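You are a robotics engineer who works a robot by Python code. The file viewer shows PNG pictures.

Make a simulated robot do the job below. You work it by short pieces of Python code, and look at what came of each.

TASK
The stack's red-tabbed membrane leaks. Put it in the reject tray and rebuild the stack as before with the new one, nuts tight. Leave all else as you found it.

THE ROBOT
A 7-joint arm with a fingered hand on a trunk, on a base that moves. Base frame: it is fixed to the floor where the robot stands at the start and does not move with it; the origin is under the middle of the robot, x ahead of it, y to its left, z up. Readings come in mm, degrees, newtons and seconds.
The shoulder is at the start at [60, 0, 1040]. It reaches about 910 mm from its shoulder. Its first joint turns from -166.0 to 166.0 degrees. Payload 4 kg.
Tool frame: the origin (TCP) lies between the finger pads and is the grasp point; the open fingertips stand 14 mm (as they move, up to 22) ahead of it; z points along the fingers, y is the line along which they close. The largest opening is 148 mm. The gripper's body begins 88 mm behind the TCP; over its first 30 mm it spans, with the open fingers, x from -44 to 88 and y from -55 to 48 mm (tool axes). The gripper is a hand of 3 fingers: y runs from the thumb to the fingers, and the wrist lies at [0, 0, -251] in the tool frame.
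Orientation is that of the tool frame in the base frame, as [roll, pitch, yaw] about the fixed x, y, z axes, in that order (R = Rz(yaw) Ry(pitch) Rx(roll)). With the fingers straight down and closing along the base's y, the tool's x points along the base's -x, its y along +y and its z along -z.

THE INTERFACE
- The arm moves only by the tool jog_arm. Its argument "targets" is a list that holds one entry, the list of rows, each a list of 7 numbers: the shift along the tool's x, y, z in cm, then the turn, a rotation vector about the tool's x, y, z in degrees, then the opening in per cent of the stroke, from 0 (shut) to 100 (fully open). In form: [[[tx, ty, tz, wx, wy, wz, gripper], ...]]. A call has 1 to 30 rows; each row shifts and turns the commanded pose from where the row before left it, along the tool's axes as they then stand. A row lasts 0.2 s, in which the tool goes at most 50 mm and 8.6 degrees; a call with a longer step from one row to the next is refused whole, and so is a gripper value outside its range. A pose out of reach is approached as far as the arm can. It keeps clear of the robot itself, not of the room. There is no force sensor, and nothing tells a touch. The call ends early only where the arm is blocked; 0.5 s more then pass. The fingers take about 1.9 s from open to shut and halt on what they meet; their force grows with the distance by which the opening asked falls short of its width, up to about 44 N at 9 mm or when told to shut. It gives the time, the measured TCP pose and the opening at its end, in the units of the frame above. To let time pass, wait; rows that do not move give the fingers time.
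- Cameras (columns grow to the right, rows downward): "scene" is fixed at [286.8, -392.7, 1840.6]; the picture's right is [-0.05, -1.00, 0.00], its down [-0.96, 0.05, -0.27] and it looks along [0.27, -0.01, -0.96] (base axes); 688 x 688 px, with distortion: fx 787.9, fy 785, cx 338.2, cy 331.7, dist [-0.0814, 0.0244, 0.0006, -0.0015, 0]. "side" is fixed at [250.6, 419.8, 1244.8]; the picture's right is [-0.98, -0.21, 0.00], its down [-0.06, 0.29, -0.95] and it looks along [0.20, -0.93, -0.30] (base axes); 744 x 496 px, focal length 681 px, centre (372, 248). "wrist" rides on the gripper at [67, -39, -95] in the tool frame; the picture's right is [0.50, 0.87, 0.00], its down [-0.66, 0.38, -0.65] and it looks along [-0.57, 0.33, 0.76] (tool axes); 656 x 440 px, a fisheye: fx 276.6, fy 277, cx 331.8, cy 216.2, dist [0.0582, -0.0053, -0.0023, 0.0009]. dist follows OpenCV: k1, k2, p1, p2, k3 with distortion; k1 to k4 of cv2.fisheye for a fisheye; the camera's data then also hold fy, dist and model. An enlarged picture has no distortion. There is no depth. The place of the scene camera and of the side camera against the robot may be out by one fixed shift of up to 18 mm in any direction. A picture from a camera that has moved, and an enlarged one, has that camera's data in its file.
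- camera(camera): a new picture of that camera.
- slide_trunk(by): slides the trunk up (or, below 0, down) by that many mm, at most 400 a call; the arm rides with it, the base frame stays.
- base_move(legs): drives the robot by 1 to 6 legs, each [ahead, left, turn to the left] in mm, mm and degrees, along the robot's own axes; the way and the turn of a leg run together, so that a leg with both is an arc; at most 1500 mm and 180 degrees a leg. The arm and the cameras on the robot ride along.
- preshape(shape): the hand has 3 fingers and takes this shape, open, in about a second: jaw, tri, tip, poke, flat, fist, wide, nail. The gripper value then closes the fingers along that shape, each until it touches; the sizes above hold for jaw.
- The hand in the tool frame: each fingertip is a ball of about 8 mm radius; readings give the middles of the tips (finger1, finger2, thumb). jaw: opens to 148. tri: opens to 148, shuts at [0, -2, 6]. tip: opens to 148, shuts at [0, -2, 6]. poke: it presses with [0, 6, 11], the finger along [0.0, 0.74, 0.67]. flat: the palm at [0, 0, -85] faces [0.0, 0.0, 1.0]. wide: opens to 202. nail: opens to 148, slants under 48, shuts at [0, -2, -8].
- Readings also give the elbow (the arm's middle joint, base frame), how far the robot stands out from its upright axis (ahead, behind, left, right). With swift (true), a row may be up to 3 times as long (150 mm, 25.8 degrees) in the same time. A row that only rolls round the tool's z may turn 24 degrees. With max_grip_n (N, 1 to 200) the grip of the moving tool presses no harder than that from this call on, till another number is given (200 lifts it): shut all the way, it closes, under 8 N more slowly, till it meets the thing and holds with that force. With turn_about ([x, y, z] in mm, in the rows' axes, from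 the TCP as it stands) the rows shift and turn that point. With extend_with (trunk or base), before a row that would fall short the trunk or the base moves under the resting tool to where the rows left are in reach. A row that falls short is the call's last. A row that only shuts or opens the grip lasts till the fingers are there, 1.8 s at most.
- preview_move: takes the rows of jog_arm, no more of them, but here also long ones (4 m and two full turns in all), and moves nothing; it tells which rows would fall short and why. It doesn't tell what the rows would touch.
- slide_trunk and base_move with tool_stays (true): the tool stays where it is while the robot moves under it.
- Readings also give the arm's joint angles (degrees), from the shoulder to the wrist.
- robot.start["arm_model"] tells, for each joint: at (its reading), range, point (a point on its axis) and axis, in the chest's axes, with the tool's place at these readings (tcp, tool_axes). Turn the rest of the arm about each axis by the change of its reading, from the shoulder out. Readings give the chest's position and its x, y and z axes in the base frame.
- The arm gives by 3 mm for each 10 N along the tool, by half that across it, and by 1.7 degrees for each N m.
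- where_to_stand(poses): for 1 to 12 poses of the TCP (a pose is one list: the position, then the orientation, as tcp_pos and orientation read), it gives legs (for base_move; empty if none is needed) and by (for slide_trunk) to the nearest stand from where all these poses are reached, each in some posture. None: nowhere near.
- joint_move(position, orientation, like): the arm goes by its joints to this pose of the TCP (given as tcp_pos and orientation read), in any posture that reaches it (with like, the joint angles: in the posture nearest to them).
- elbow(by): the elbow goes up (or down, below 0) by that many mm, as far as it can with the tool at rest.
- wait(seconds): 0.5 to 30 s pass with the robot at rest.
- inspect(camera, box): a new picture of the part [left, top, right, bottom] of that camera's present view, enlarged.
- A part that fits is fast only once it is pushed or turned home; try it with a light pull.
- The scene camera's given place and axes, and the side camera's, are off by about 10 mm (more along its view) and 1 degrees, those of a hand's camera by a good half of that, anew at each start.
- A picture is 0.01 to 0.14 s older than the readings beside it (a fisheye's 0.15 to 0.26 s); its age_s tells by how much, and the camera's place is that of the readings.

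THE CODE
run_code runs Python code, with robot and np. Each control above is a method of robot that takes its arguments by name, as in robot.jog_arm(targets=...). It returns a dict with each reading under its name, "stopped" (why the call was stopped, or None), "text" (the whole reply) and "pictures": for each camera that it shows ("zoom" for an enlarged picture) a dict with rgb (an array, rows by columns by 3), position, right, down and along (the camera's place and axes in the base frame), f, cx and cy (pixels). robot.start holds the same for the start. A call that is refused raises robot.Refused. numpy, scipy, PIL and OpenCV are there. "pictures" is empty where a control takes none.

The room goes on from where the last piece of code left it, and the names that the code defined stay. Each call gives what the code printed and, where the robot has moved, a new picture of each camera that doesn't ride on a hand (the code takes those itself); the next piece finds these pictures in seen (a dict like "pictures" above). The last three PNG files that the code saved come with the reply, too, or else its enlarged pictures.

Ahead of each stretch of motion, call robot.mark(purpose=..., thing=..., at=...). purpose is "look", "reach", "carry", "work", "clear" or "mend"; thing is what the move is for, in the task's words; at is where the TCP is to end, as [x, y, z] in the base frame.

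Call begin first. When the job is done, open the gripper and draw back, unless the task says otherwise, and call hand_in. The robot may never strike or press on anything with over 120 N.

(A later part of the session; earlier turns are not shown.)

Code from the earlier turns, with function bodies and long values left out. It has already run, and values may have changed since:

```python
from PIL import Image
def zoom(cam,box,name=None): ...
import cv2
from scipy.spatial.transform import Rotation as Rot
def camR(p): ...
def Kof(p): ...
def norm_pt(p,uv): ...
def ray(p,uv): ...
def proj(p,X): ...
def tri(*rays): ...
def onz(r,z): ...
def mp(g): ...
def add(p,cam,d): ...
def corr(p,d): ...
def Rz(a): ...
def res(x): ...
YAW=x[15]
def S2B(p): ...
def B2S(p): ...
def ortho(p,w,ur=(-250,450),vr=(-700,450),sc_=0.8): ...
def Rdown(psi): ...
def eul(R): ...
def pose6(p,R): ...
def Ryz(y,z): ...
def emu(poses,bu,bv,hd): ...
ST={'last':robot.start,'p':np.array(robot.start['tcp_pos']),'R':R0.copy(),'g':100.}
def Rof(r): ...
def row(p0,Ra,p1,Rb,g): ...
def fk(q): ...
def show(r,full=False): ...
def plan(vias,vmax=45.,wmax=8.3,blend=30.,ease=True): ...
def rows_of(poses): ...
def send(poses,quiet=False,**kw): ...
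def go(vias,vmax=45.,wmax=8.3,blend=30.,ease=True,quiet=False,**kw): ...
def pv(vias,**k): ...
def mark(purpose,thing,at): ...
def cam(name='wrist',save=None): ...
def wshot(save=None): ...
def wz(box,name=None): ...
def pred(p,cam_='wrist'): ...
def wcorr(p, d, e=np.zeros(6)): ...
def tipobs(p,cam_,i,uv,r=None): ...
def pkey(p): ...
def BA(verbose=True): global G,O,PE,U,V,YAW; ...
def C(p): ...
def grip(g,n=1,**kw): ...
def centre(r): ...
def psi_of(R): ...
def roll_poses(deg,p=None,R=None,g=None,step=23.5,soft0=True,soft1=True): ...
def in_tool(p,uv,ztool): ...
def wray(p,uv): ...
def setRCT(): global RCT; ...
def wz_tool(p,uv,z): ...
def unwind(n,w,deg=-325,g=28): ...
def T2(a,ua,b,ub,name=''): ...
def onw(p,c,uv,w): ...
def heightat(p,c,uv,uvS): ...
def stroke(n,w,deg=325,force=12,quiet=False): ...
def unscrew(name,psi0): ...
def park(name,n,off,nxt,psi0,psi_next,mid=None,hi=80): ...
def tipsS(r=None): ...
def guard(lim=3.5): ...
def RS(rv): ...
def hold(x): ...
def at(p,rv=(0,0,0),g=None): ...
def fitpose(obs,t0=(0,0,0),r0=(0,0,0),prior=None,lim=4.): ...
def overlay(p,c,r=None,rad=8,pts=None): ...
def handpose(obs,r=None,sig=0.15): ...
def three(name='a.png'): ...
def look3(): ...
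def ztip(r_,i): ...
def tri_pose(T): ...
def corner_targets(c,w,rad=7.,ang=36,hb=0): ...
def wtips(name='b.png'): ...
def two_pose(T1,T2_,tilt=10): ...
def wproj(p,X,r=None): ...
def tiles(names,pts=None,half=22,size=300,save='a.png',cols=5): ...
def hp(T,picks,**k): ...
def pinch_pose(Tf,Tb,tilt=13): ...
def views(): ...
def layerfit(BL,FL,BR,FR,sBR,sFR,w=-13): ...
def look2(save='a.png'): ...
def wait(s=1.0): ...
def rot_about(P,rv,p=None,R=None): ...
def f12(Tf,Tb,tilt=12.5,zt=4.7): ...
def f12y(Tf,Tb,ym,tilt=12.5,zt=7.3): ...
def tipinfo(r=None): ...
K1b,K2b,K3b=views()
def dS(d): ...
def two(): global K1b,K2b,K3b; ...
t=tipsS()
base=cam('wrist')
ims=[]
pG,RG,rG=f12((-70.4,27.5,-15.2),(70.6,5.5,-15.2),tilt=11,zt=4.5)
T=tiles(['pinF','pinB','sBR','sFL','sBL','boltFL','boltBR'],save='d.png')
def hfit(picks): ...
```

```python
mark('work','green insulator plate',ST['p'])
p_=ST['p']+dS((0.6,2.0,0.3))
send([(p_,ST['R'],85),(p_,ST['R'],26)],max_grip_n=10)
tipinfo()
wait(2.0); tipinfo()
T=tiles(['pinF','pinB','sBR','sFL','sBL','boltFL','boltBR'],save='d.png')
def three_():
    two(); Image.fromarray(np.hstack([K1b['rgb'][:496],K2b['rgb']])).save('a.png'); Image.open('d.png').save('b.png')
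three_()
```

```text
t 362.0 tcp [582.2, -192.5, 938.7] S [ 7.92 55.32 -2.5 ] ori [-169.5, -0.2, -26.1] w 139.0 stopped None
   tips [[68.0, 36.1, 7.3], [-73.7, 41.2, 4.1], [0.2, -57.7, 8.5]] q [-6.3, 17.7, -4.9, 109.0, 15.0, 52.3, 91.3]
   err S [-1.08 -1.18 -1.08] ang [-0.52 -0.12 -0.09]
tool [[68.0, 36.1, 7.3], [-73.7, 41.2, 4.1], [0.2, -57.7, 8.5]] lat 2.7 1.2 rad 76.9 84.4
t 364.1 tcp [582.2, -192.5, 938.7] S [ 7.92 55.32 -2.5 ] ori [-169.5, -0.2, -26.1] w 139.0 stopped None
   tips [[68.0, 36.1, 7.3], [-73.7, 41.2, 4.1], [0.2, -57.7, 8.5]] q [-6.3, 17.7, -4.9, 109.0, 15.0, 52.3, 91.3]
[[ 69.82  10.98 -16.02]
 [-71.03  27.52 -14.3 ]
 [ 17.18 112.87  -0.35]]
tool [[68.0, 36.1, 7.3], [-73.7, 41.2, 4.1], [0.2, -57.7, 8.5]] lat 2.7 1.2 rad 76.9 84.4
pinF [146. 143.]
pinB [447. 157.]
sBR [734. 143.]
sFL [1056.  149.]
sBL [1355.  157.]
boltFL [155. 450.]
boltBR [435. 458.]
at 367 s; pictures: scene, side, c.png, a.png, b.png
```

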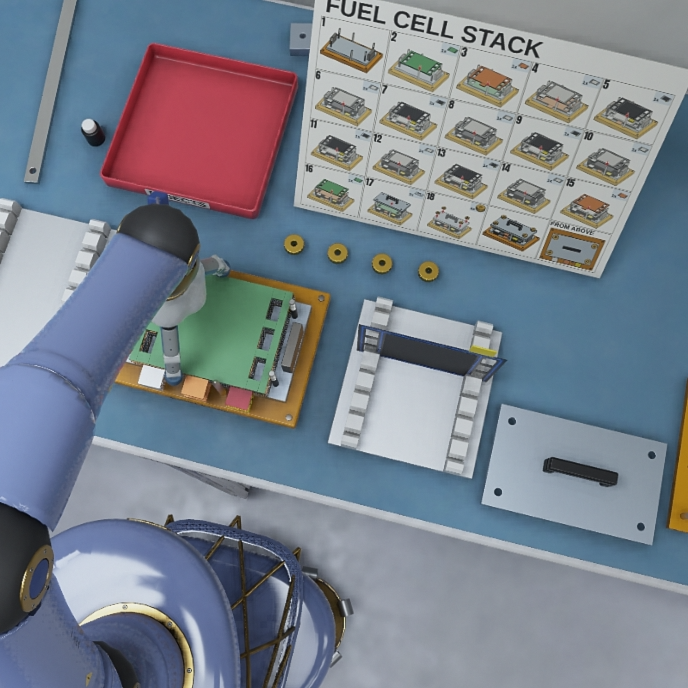

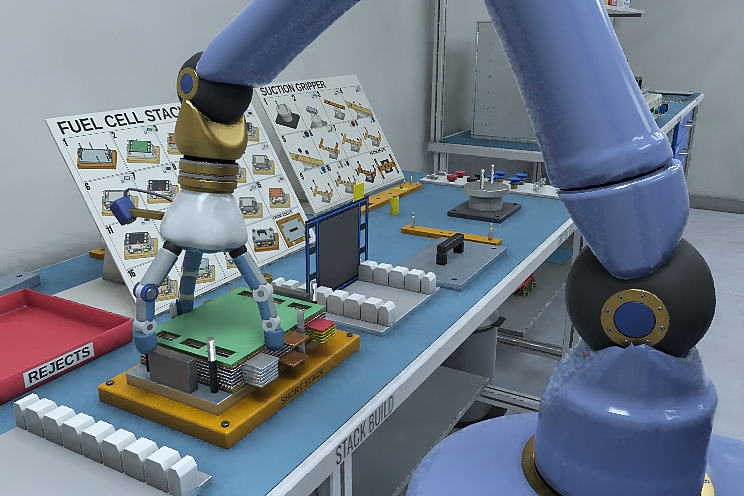

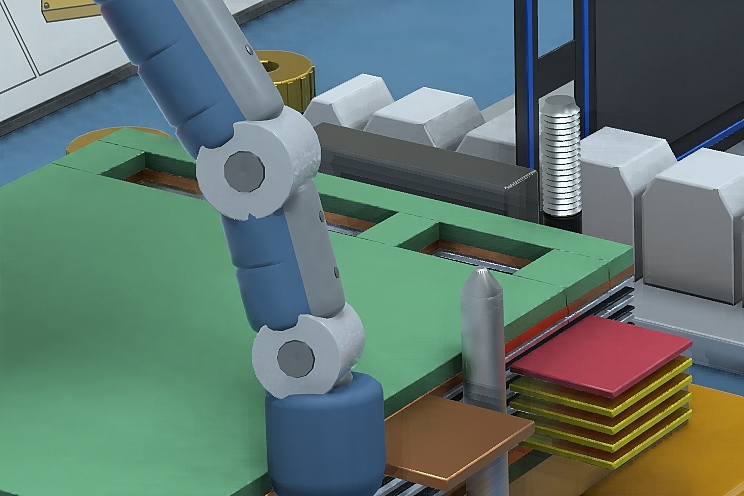

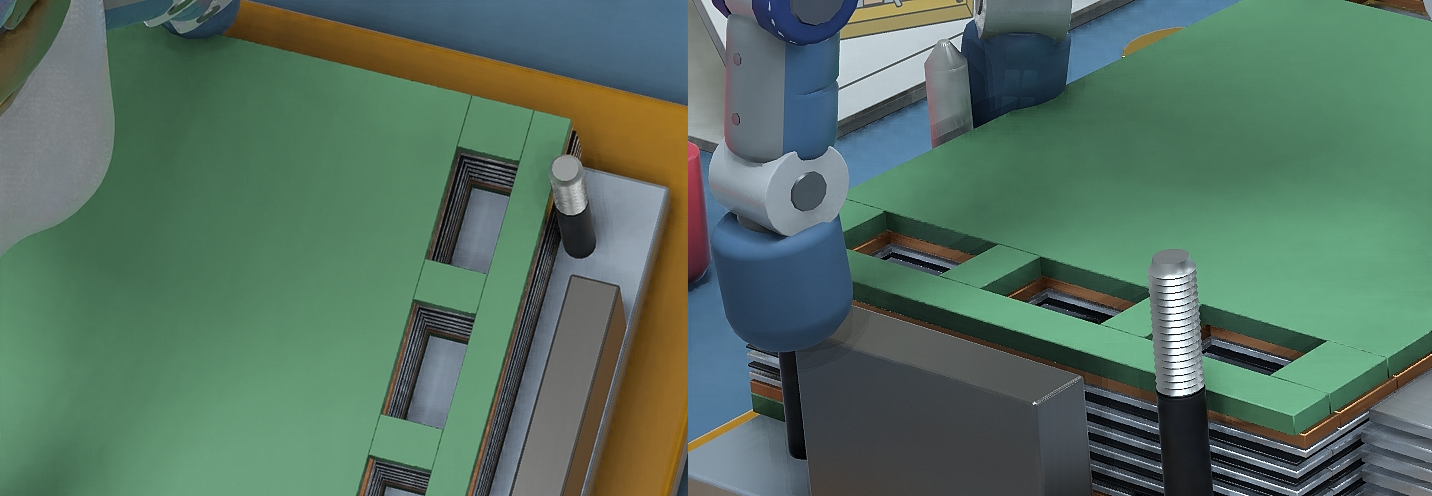

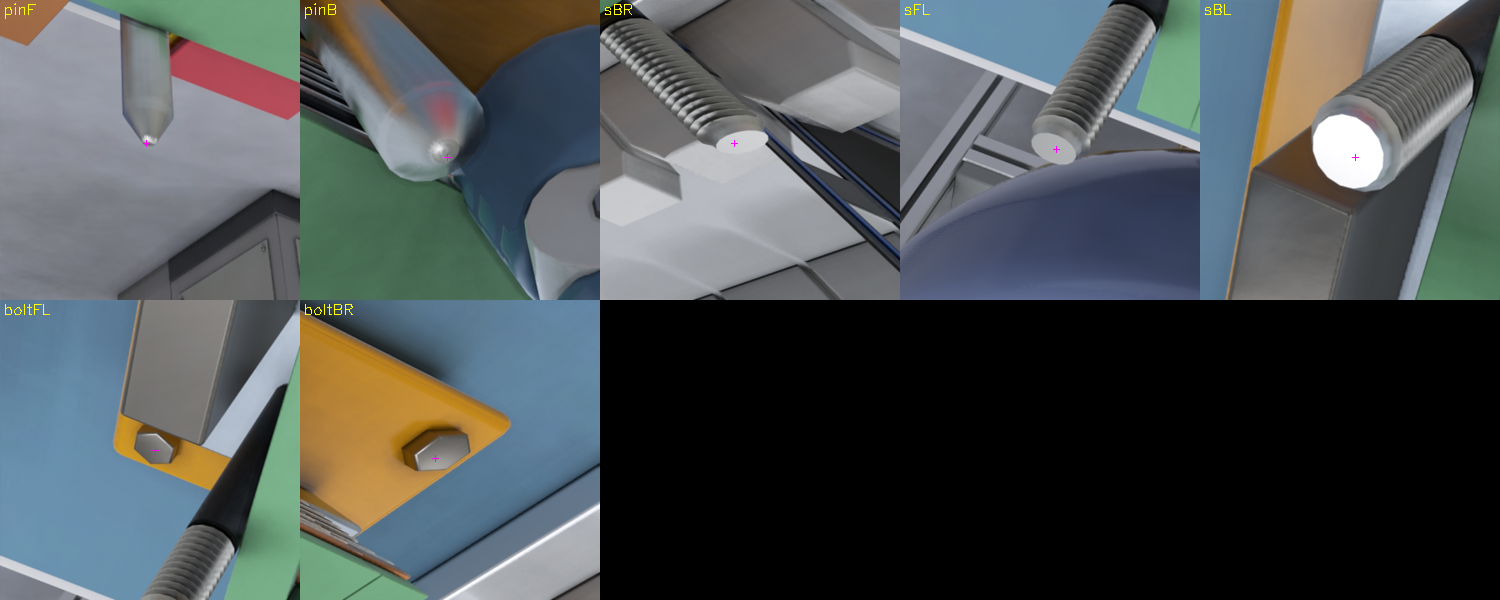

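```python
xh=hfit({'pinF':(150,142),'pinB':(443,152),'sBR':(741,141),'sFL':(1053,149),'sBL':(1348,151),'boltFL':(153,449),'boltBR':(442,452)})
x=layerfit(None,(606,418),(122,127),(633,246),(571,119),None)
look2()
```

```text
hand S [ 7.5  54.87 -2.83] rot [ 0.03  0.07 -0.21] minus cmd [-1.5  -1.63 -1.41] res px [-2.29  0.98  2.06 -2.3  -0.57  0.02  0.7  -0.52 -1.01  1.52  1.16  0.27 -1.28  1.3 ]
[[ 69.22  10.31 -16.45]
 [-71.56  27.36 -14.55]
 [ 16.98 112.38  -0.65]]
pose [ -0.5    0.67 -13.38  -0.21  -0.16   0.11] rms px 0.7146680619697984
at 369 s; pictures: a.png
```

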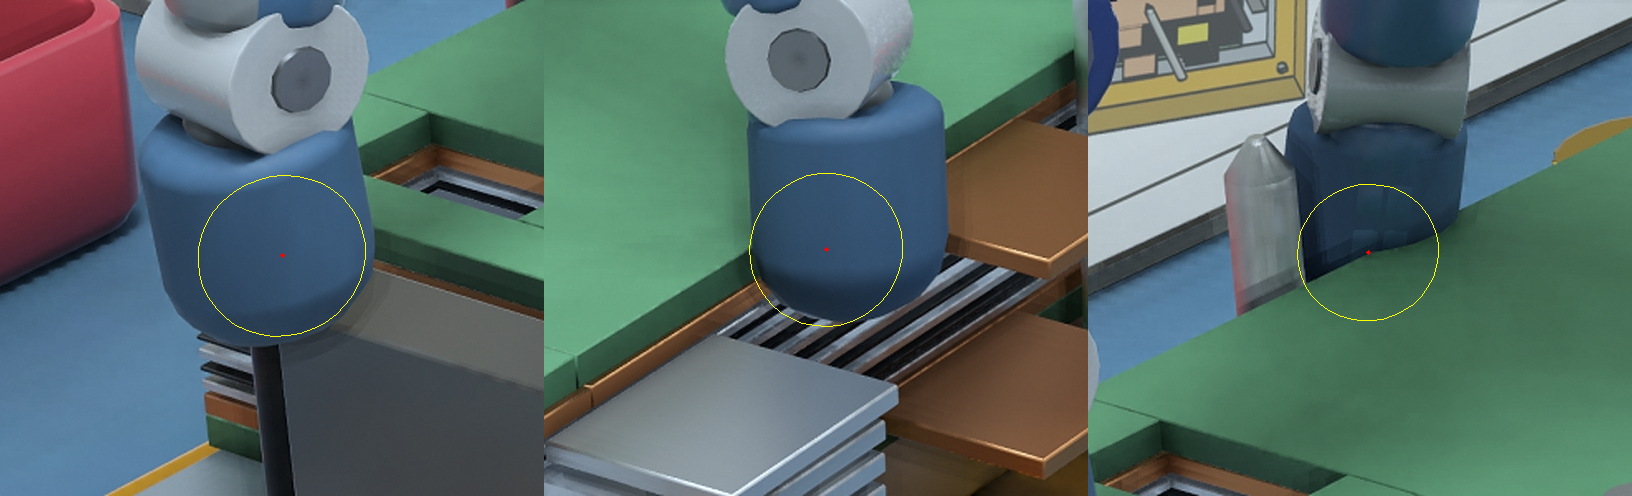

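```python
BIAS=np.array([-1.9,0.8,-1.4])
pG,RG=f12y((-72.6,27.0,-16.3),(72.6,-1.5,-16.3),42.7,tilt=13,zt=2.6)
print(pG,eul(RG))
mark('mend','green insulator and copper plate',C(pG))
grip(81.5); print(tipsS())
go([(C(pG),RG,81.5)],vmax=6); print(tipsS())
mark('work','green insulator and copper plate',C(pG))
grip(20,max_grip_n=10); print(tipsS()); tipinfo()
T=tiles(['pinF','pinB','sBR','sFL','sBL','boltFL','boltBR'],save='d.png')
three_()
```

```text
[ 7.9  53.   -4.16] [-167.0, 0.0, -28.247297610827573]
t 370.7 tcp [582.4, -190.9, 937.7] S [ 7.64 56.91 -3.5 ] ori [-169.3, -0.1, -26.1] w 166.8 stopped None
   tips [[79.1, 44.6, 1.1], [-77.9, 44.6, 1.2], [0.2, -90.5, 1.8]] q [-6.3, 17.7, -4.8, 109.1, 15.3, 52.1, 91.3]
   err S [-1.36  0.41 -2.08] ang [-0.31 -0.05 -0.09]
[[ 79.     1.51 -12.73]
 [-76.09  25.97 -13.1 ]
 [ 21.71 145.06  11.53]]
t 371.3 tcp [583.8, -196.6, 937.3] S [10.65 51.88 -3.9 ] ori [-167.1, 0.0, -28.2] w 166.9 stopped None
   tips [[79.1, 44.6, 1.1], [-77.9, 44.6, 1.2], [0.2, -90.5, 1.8]] q [-4.4, 17.7, -4.8, 109.7, 18.2, 51.6, 89.7]
   err S [ 0.85 -0.32 -1.14] ang [-0.1   0.02  0.05]
[[ 80.    -5.72 -14.93]
 [-74.09  24.41 -15.03]
 [ 27.85 138.81  14.55]]
t 376.4 tcp [583.3, -197.6, 939.2] S [10.47 50.78 -2.  ] ori [-167.2, -0.1, -28.2] w 139.9 stopped None
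   tips [[69.8, 37.6, 6.6], [-74.7, 40.3, 3.9], [-0.1, -58.3, 8.1]] q [-4.5, 17.6, -4.9, 109.8, 17.9, 51.6, 89.7]
   err S [ 0.67 -1.43  0.76] ang [-0.22 -0.06  0.05]
[[ 72.25   2.83 -16.65]
 [-70.19  27.38 -14.87]
 [ 21.61 108.35   3.01]]
tool [[69.8, 37.6, 6.6], [-74.7, 40.3, 3.9], [-0.1, -58.3, 8.1]] lat 2.3 2.5 rad 79.2 84.8
pinF [145. 143.]
pinB [444. 157.]
sBR [735. 141.]
sFL [1055.  146.]
sBL [1355.  155.]
boltFL [157. 449.]
boltBR [439. 457.]
at 379 s; pictures: scene, side, c.png, a.png, b.png
```

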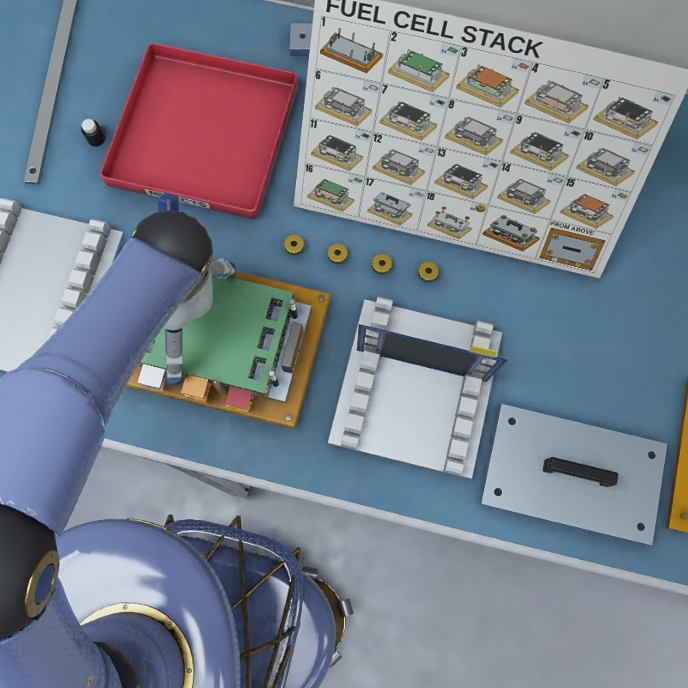

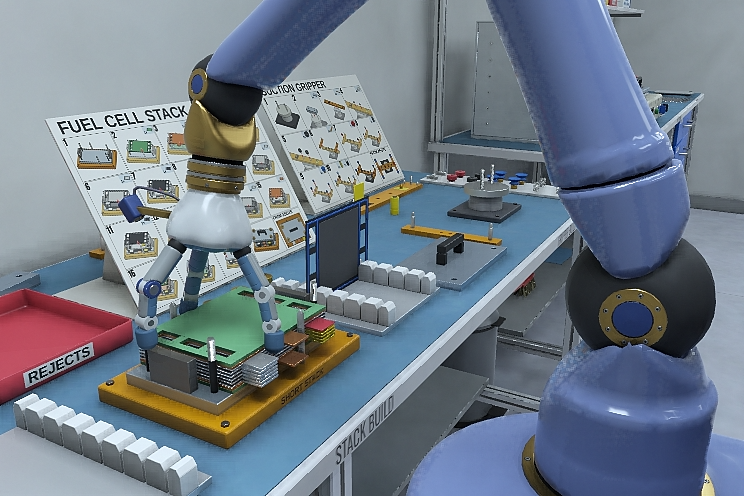

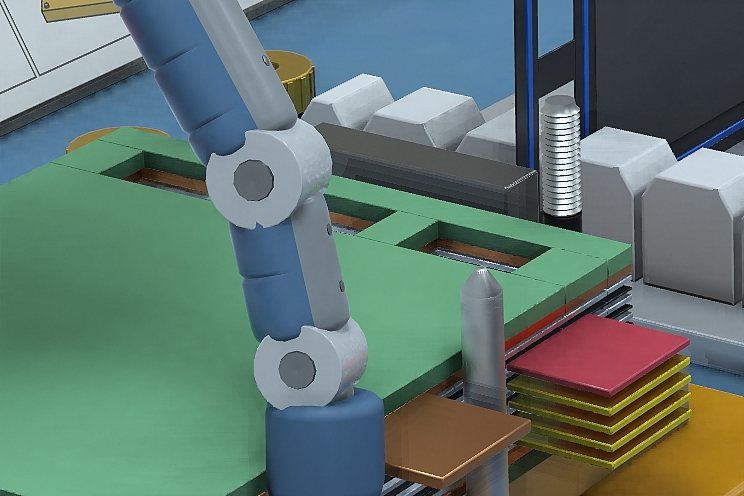

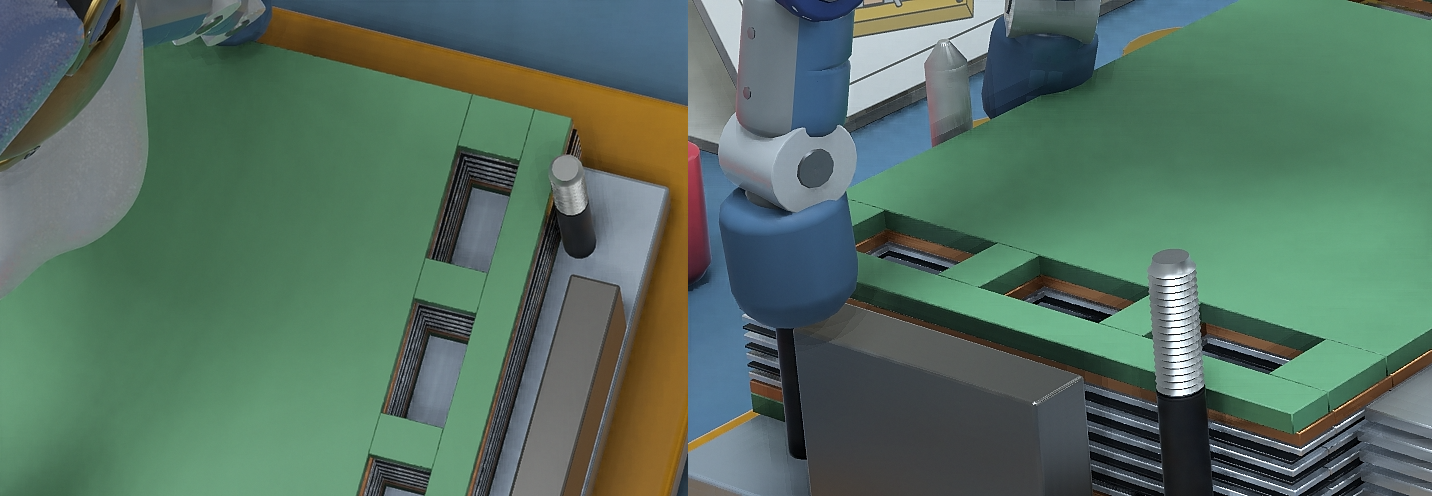

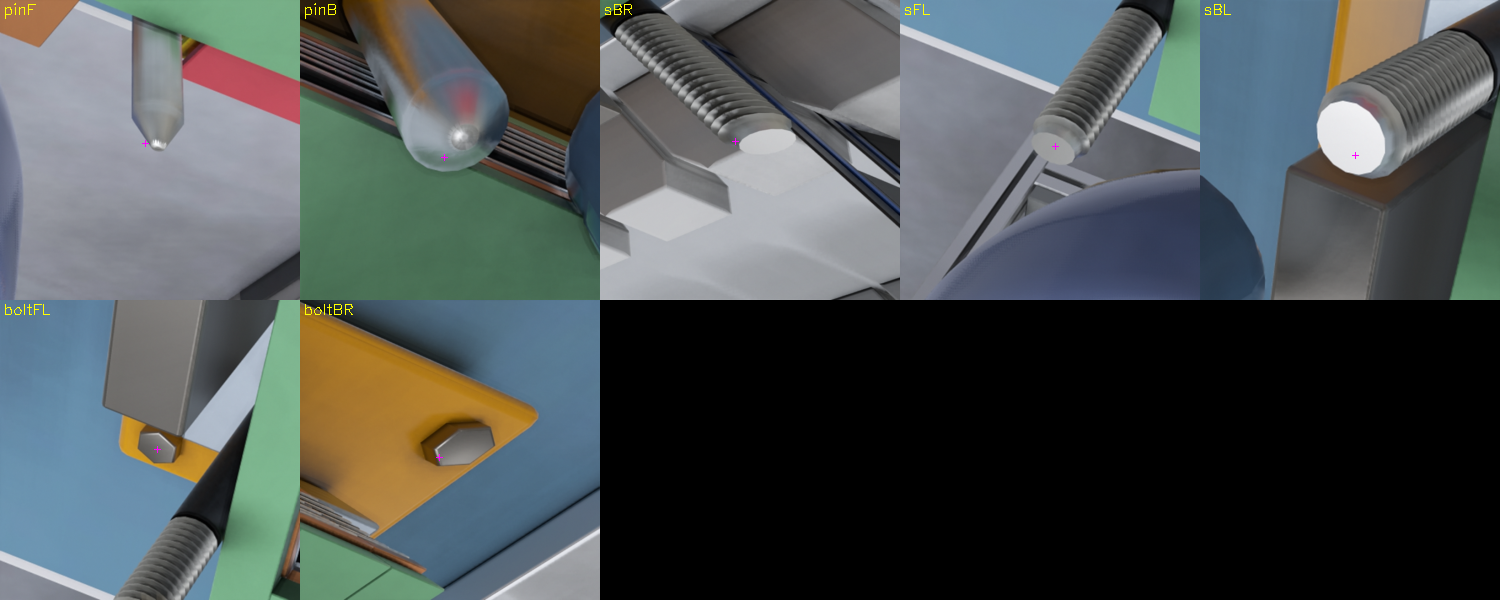

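```python
xh=hfit({'pinF':(159,146),'pinB':(462,138),'sBR':(768,141),'sFL':(1054,149),'sBL':(1351,138),'boltFL':(156,447),'boltBR':(465,446)})
look2()
```

```text
hand S [ 8.29 51.03 -3.66] rot [-0.02  0.1  -0.27] minus cmd [-1.51 -1.18 -0.89] res px [-2.23  1.45  2.31 -2.13 -1.61  0.05 -0.22 -1.15 -0.85  1.22  1.97  1.19 -0.48  1.11]
[[ 69.81   2.79 -18.39]
 [-72.5   28.01 -16.38]
 [ 19.72 108.55   1.32]]
at 382 s; pictures: a.png
```

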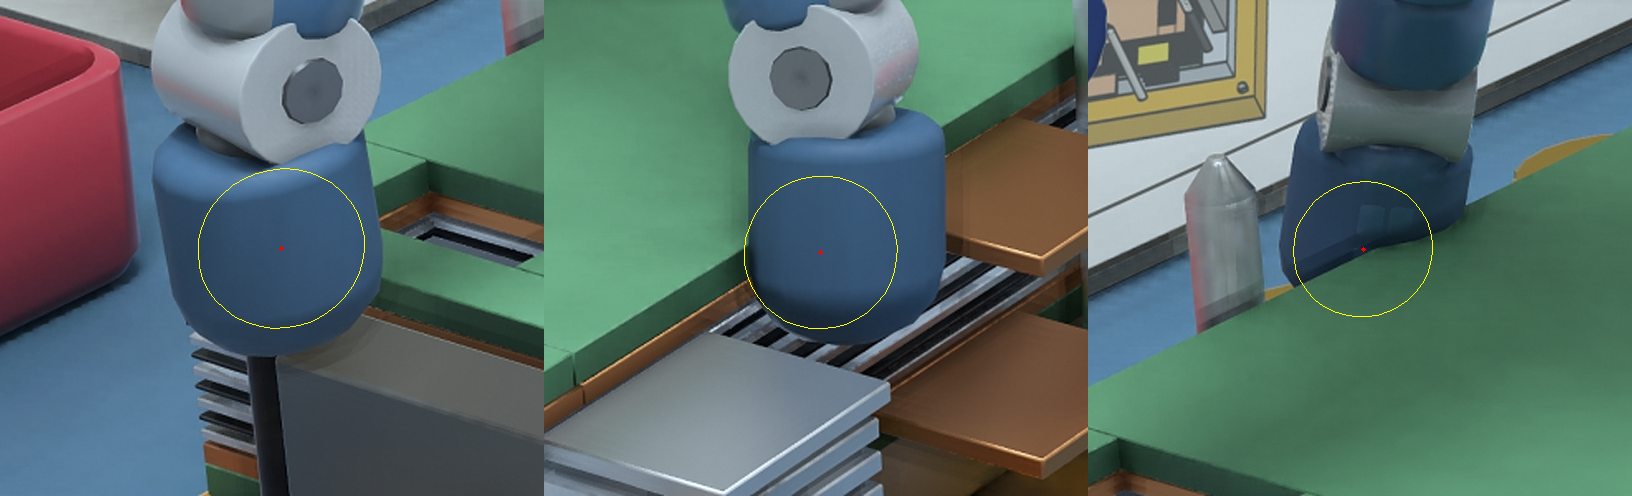

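```python
Tf=(-70.6,27.6,-17.4);Tb=(70.4,3.0,-17.4)
pa,Ra=f12y(Tf,Tb,31.,tilt=13,zt=6.5); pb,Rb_=f12y(Tf,Tb,24.5,tilt=13,zt=7.3)
print(pa,pb)
mark('work','green insulator and copper plate',C(pb))
go([(C(pa),Ra,None)],vmax=4,max_grip_n=15); tipinfo()
go([(C(pb),Rb_,None)],vmax=3,max_grip_n=23); tipinfo()
wait(0.6); tipinfo()
T=tiles(['pinF','pinB','sBR','sFL','sBL','boltFL','boltBR'],save='d.png')
three_()
```

```text
[ 4.84 43.62 -4.09] [ 3.72 37.2  -4.78]
t 382.9 tcp [577.8, -204.4, 936.8] S [ 7.22 42.66 -4.4 ] ori [-167.4, -0.2, -27.0] w 131.4 stopped None
   tips [[69.0, 31.5, 7.0], [-73.1, 32.3, 6.1], [0.5, -52.3, 8.1]] q [-3.6, 17.3, -5.0, 110.4, 17.9, 51.6, 87.6]
   err S [ 0.48 -0.16 -1.71] ang [-0.43 -0.13  0.04]
tool [[69.0, 31.5, 7.0], [-73.1, 32.3, 6.1], [0.5, -52.3, 8.1]] lat 7.2 8.6 rad 75.5 79.5
t 384.0 tcp [574.9, -208.4, 937.5] S [ 5.63 37.98 -3.7 ] ori [-167.4, -0.2, -26.9] w 124.7 stopped None
   tips [[70.6, 24.1, 8.1], [-71.5, 26.8, 6.4], [-0.3, -41.2, 6.8]] q [-2.9, 17.2, -5.2, 110.6, 18.0, 51.7, 86.6]
   err S [ 0.01  1.58 -0.33] ang [-0.43 -0.13  0.14]
tool [[70.6, 24.1, 8.1], [-71.5, 26.8, 6.4], [-0.3, -41.2, 6.8]] lat 14.4 12.5 rad 73.2 75.3
t 384.7 tcp [574.6, -208.4, 937.4] S [ 5.34 37.89 -3.8 ] ori [-167.4, -0.2, -26.9] w 124.3 stopped None
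   tips [[70.6, 24.1, 8.1], [-71.5, 26.8, 6.4], [-0.3, -41.2, 6.8]] q [-2.9, 17.1, -5.2, 110.7, 18.0, 51.7, 86.6]
[[ 71.28   4.48 -16.72]
 [-69.28  25.6  -16.14]
 [ 12.1   79.03  -1.45]]
tool [[70.6, 24.1, 8.1], [-71.5, 26.8, 6.4], [-0.3, -41.2, 6.8]] lat 14.4 12.5 rad 73.2 75.3
pinF [147. 144.]
pinB [448. 159.]
sBR [737. 144.]
sFL [1060.  148.]
sBL [1357.  157.]
boltFL [157. 453.]
boltBR [435. 460.]
at 387 s; pictures: scene, side, c.png, a.png, b.png
```

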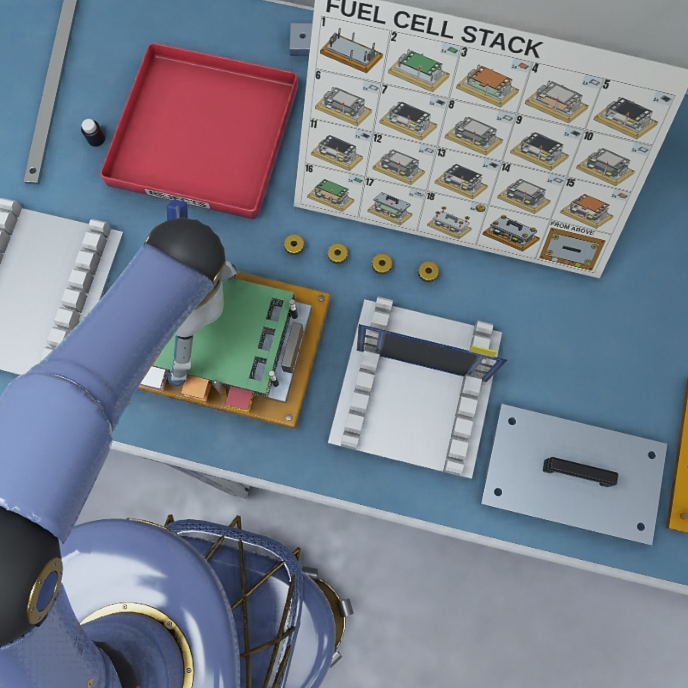

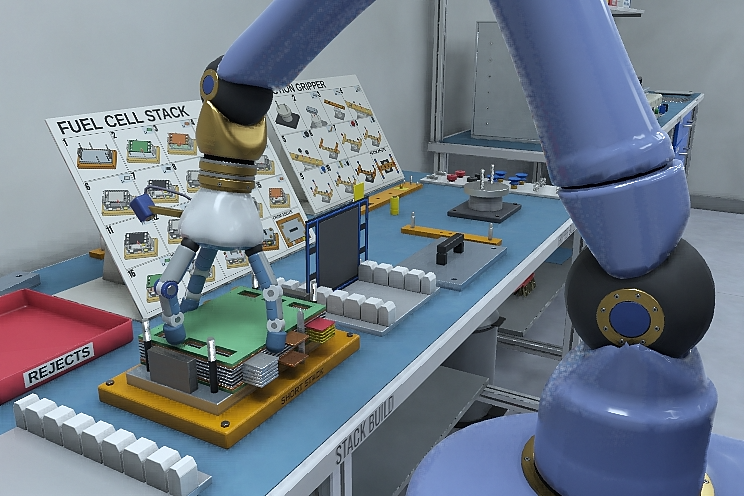

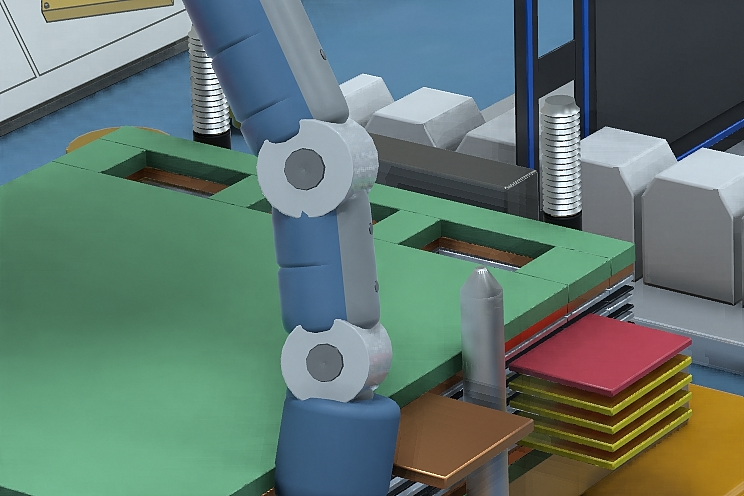

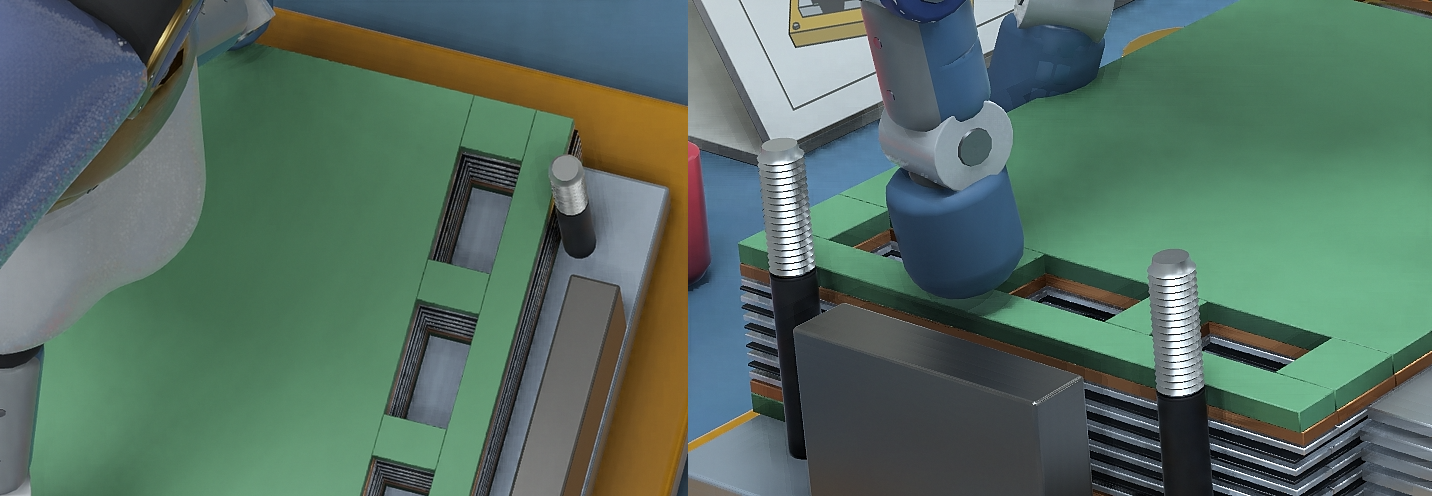

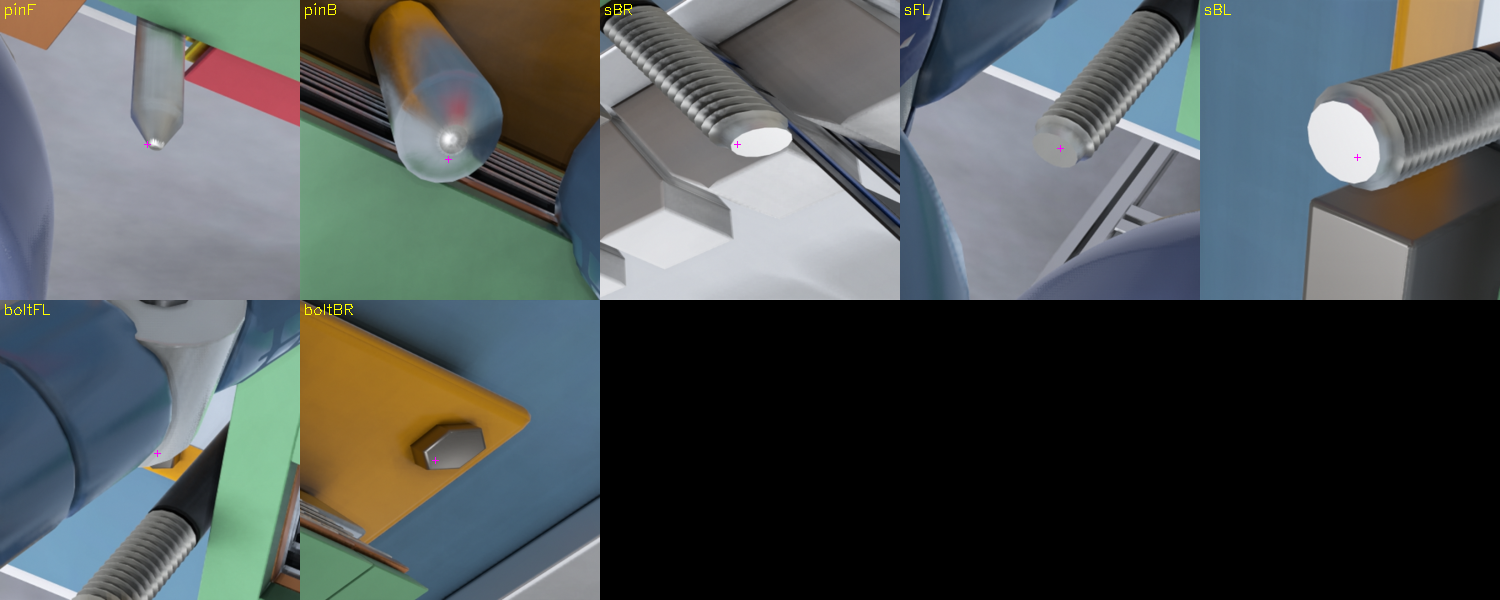

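```python
xh=hfit({'pinF':(155,146),'pinB':(451,141),'sBR':(761,142),'sFL':(1056,152),'sBL':(1344,142),'boltBR':(455,448)})
x=layerfit((50,241),(613,411),(122,126),(635,242),(574,119),None)
```

```text
hand S [ 3.9  37.69 -5.06] rot [ 0.01  0.08 -0.38] minus cmd [-1.72  1.29 -1.69] res px [-0.96  1.    2.23 -2.31 -0.82  0.03 -0.58 -2.13 -0.59  2.3  -0.94  2.16]
[[ 69.59   3.84 -18.07]
 [-70.82  25.9  -17.3 ]
 [ 10.94  78.78  -2.72]]
pose [ -0.61  -0.21 -12.81   0.07  -0.15   0.38] rms px 1.050066118230957
at 387 s; pictures: none, as the robot has not moved
```

```python
e_=np.array(Tb)-np.array(Tf); e_/=np.linalg.norm(e_); mid=(np.array(Tb)+np.array(Tf))/2
p1,R1=rot_about(mid+[1.9,-0.8,1.4],-2.0*e_)
p1=p1+dS((0.5,0.1,8))
mark('carry','green insulator and copper plate',p1)
go([(p1,R1,None)],vmax=4); tipinfo(); print(tipsS())
two()
```

```text
t 388.5 tcp [575.0, -209.0, 943.6] S [ 5.9  37.44  2.4 ] ori [-168.7, 0.0, -26.9] w 124.5 stopped None
   tips [[69.2, 24.1, 8.1], [-71.5, 26.8, 6.4], [-0.3, -41.2, 6.8]] q [-4.1, 16.8, -5.6, 109.6, 15.9, 53.2, 88.9]
   err S [-0.29  0.52 -1.44] ang [ 0.3  -0.05  0.14]
tool [[69.2, 24.1, 8.1], [-71.5, 26.8, 6.4], [-0.3, -41.2, 6.8]] lat 13.7 12.5 rad 72.0 75.3
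[[ 70.36   3.98 -10.27]
 [-68.81  24.89  -9.13]
 [ 12.68  78.62   3.8 ]]
at 389 s; pictures: scene, side, a.png, b.png, c.png
```

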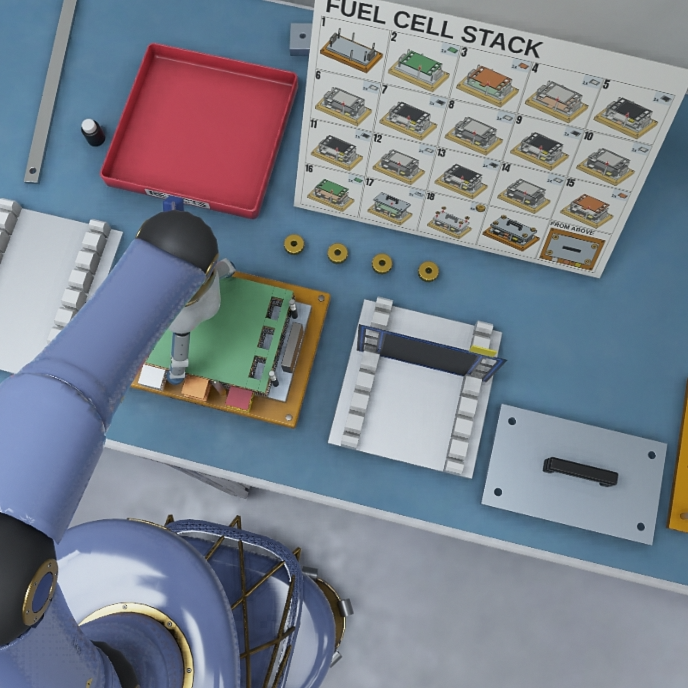

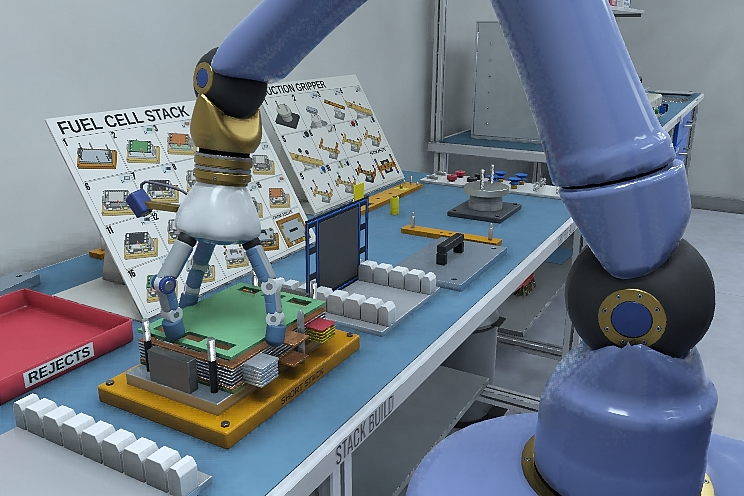

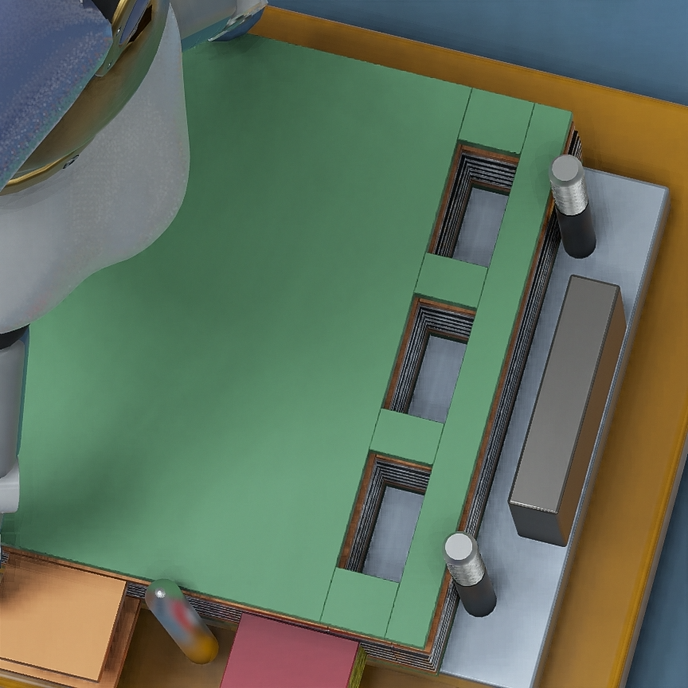

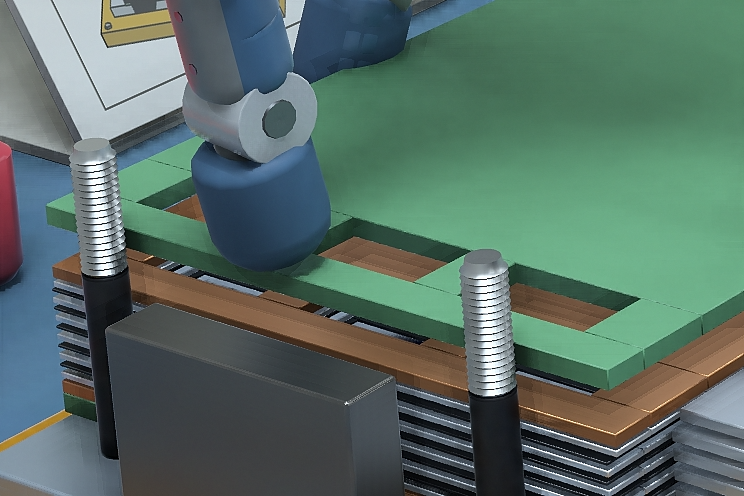

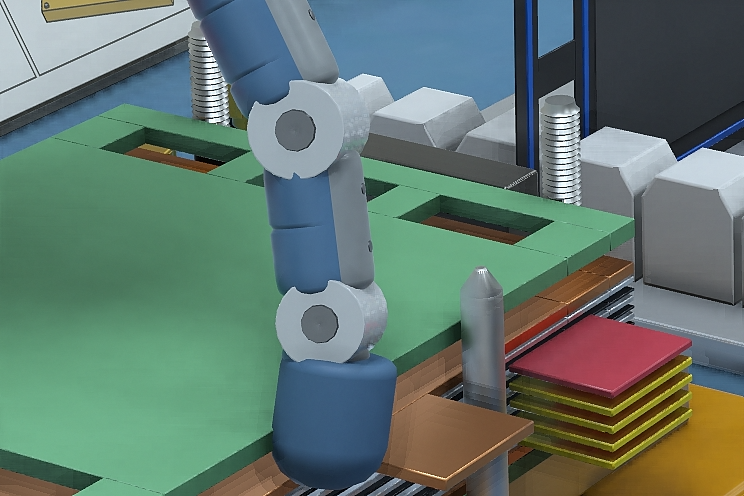

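```python
x=layerfit((46,205),(609,371),(123,104),(633,218),(571,109),(425,648),w=-6)
hold(x)
p1,R1,_=at((0,0,20),(0.3,0,0.2))
print(B2S(p1)-B2S(ST['p']))
go([at((0,0,x[2]+5),(0.3,0,0.2)),(p1,R1,None)],vmax=8,blend=3); tipinfo(); print(tipsS())
two()
```

```text
pose [-0.64 -0.08 -6.6   0.75 -0.09  0.34] rms px 0.9094886888572777
[ 0.75  0.14 26.3 ]
t 389.8 tcp [576.5, -208.6, 971.3] S [ 7.22 38.26 30.1 ] ori [-169.6, 0.2, -27.1] w 124.4 stopped None
   tips [[69.2, 24.1, 8.1], [-71.5, 26.8, 6.4], [-0.3, -41.2, 6.8]] q [-5.1, 14.9, -6.1, 106.9, 14.0, 57.6, 91.6]
   err S [ 0.27  1.2  -0.04] ang [-0.1   0.21  0.08]
tool [[69.2, 24.1, 8.1], [-71.5, 26.8, 6.4], [-0.3, -41.2, 6.8]] lat 13.7 12.5 rad 72.0 75.3
[[ 71.48   4.39  17.54]
 [-67.6   25.81  19.21]
 [ 14.14  79.43  30.85]]
at 390 s; pictures: scene, side, a.png, b.png, c.png
```

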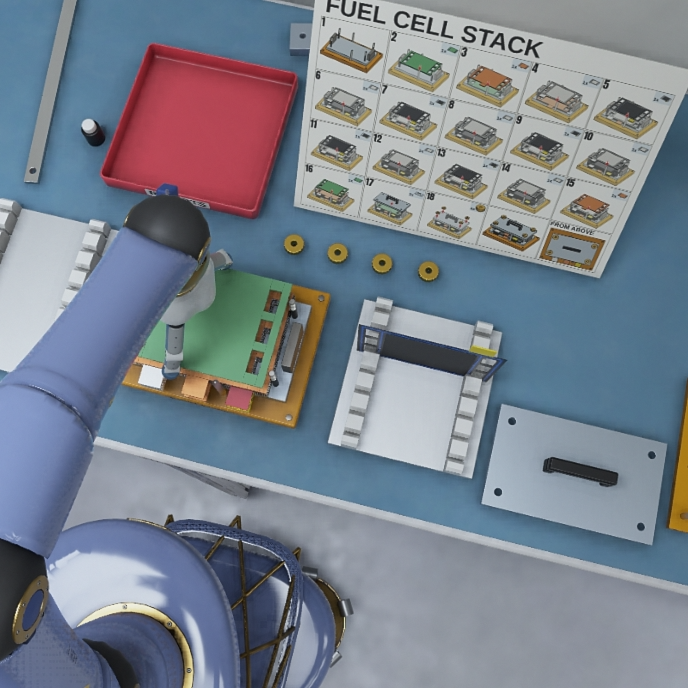

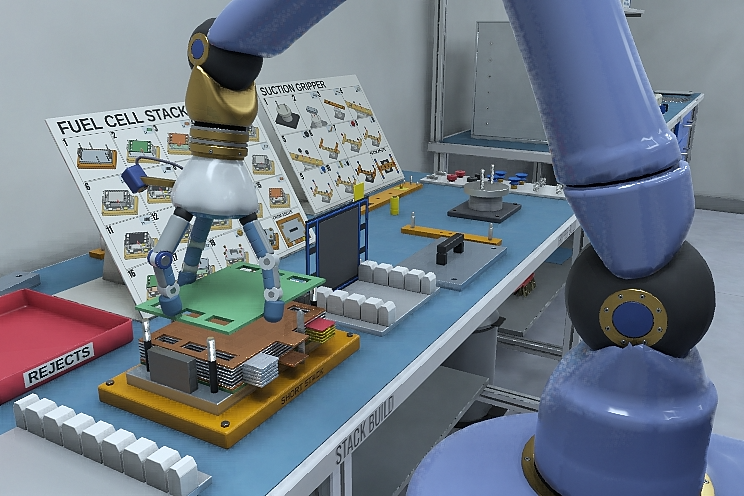

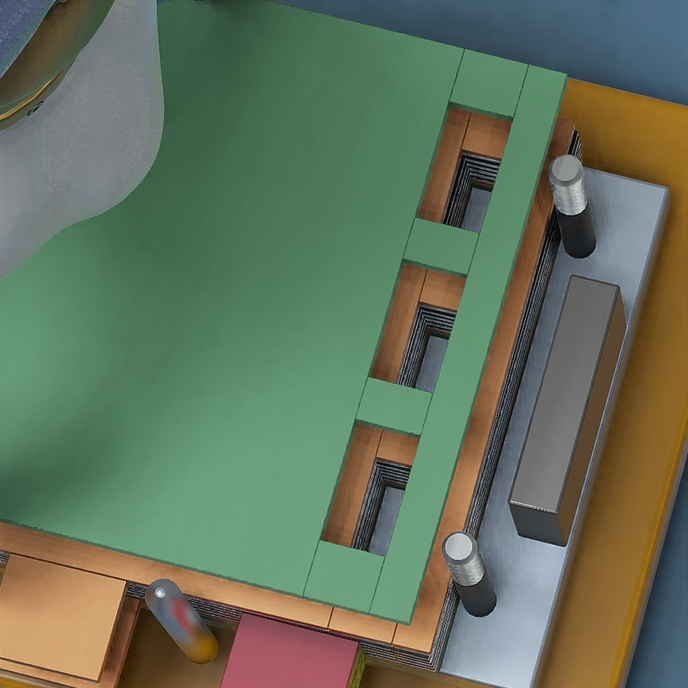

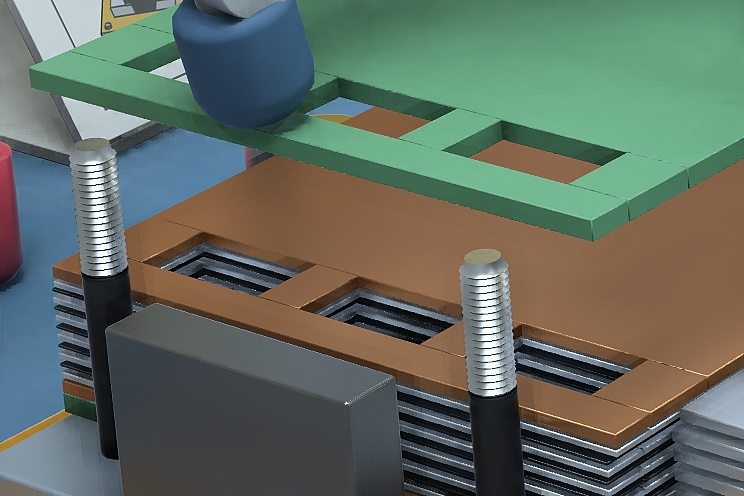

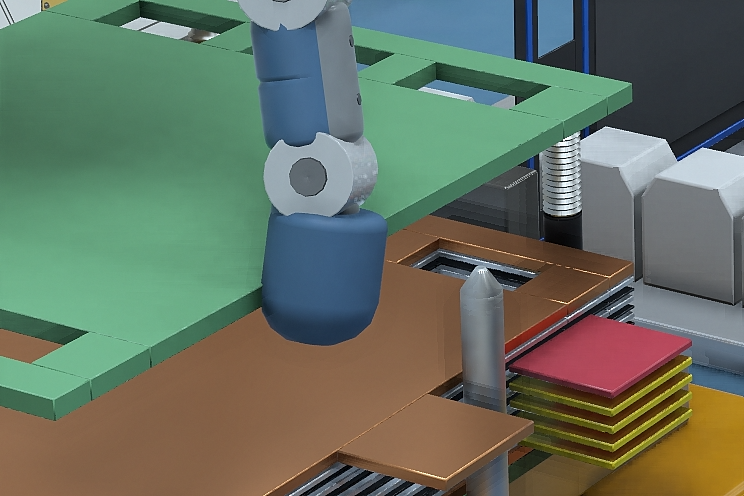

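```python
x=layerfit((29,68),(593,221),None,(632,82),(566,74),(411,624),w=20)
Ra_=zoom('scene',[0,170,180,390],'a.png'); Rb2=zoom('side',[0,330,240,490],'b.png')
Rc=wz([0,0,328,220],'c.png')
```

```text
pose [-0.5  -0.19 20.97 -0.02  0.24 -0.18] rms px 0.8588045593693951
at 390 s; pictures: a.png, b.png, c.png
```

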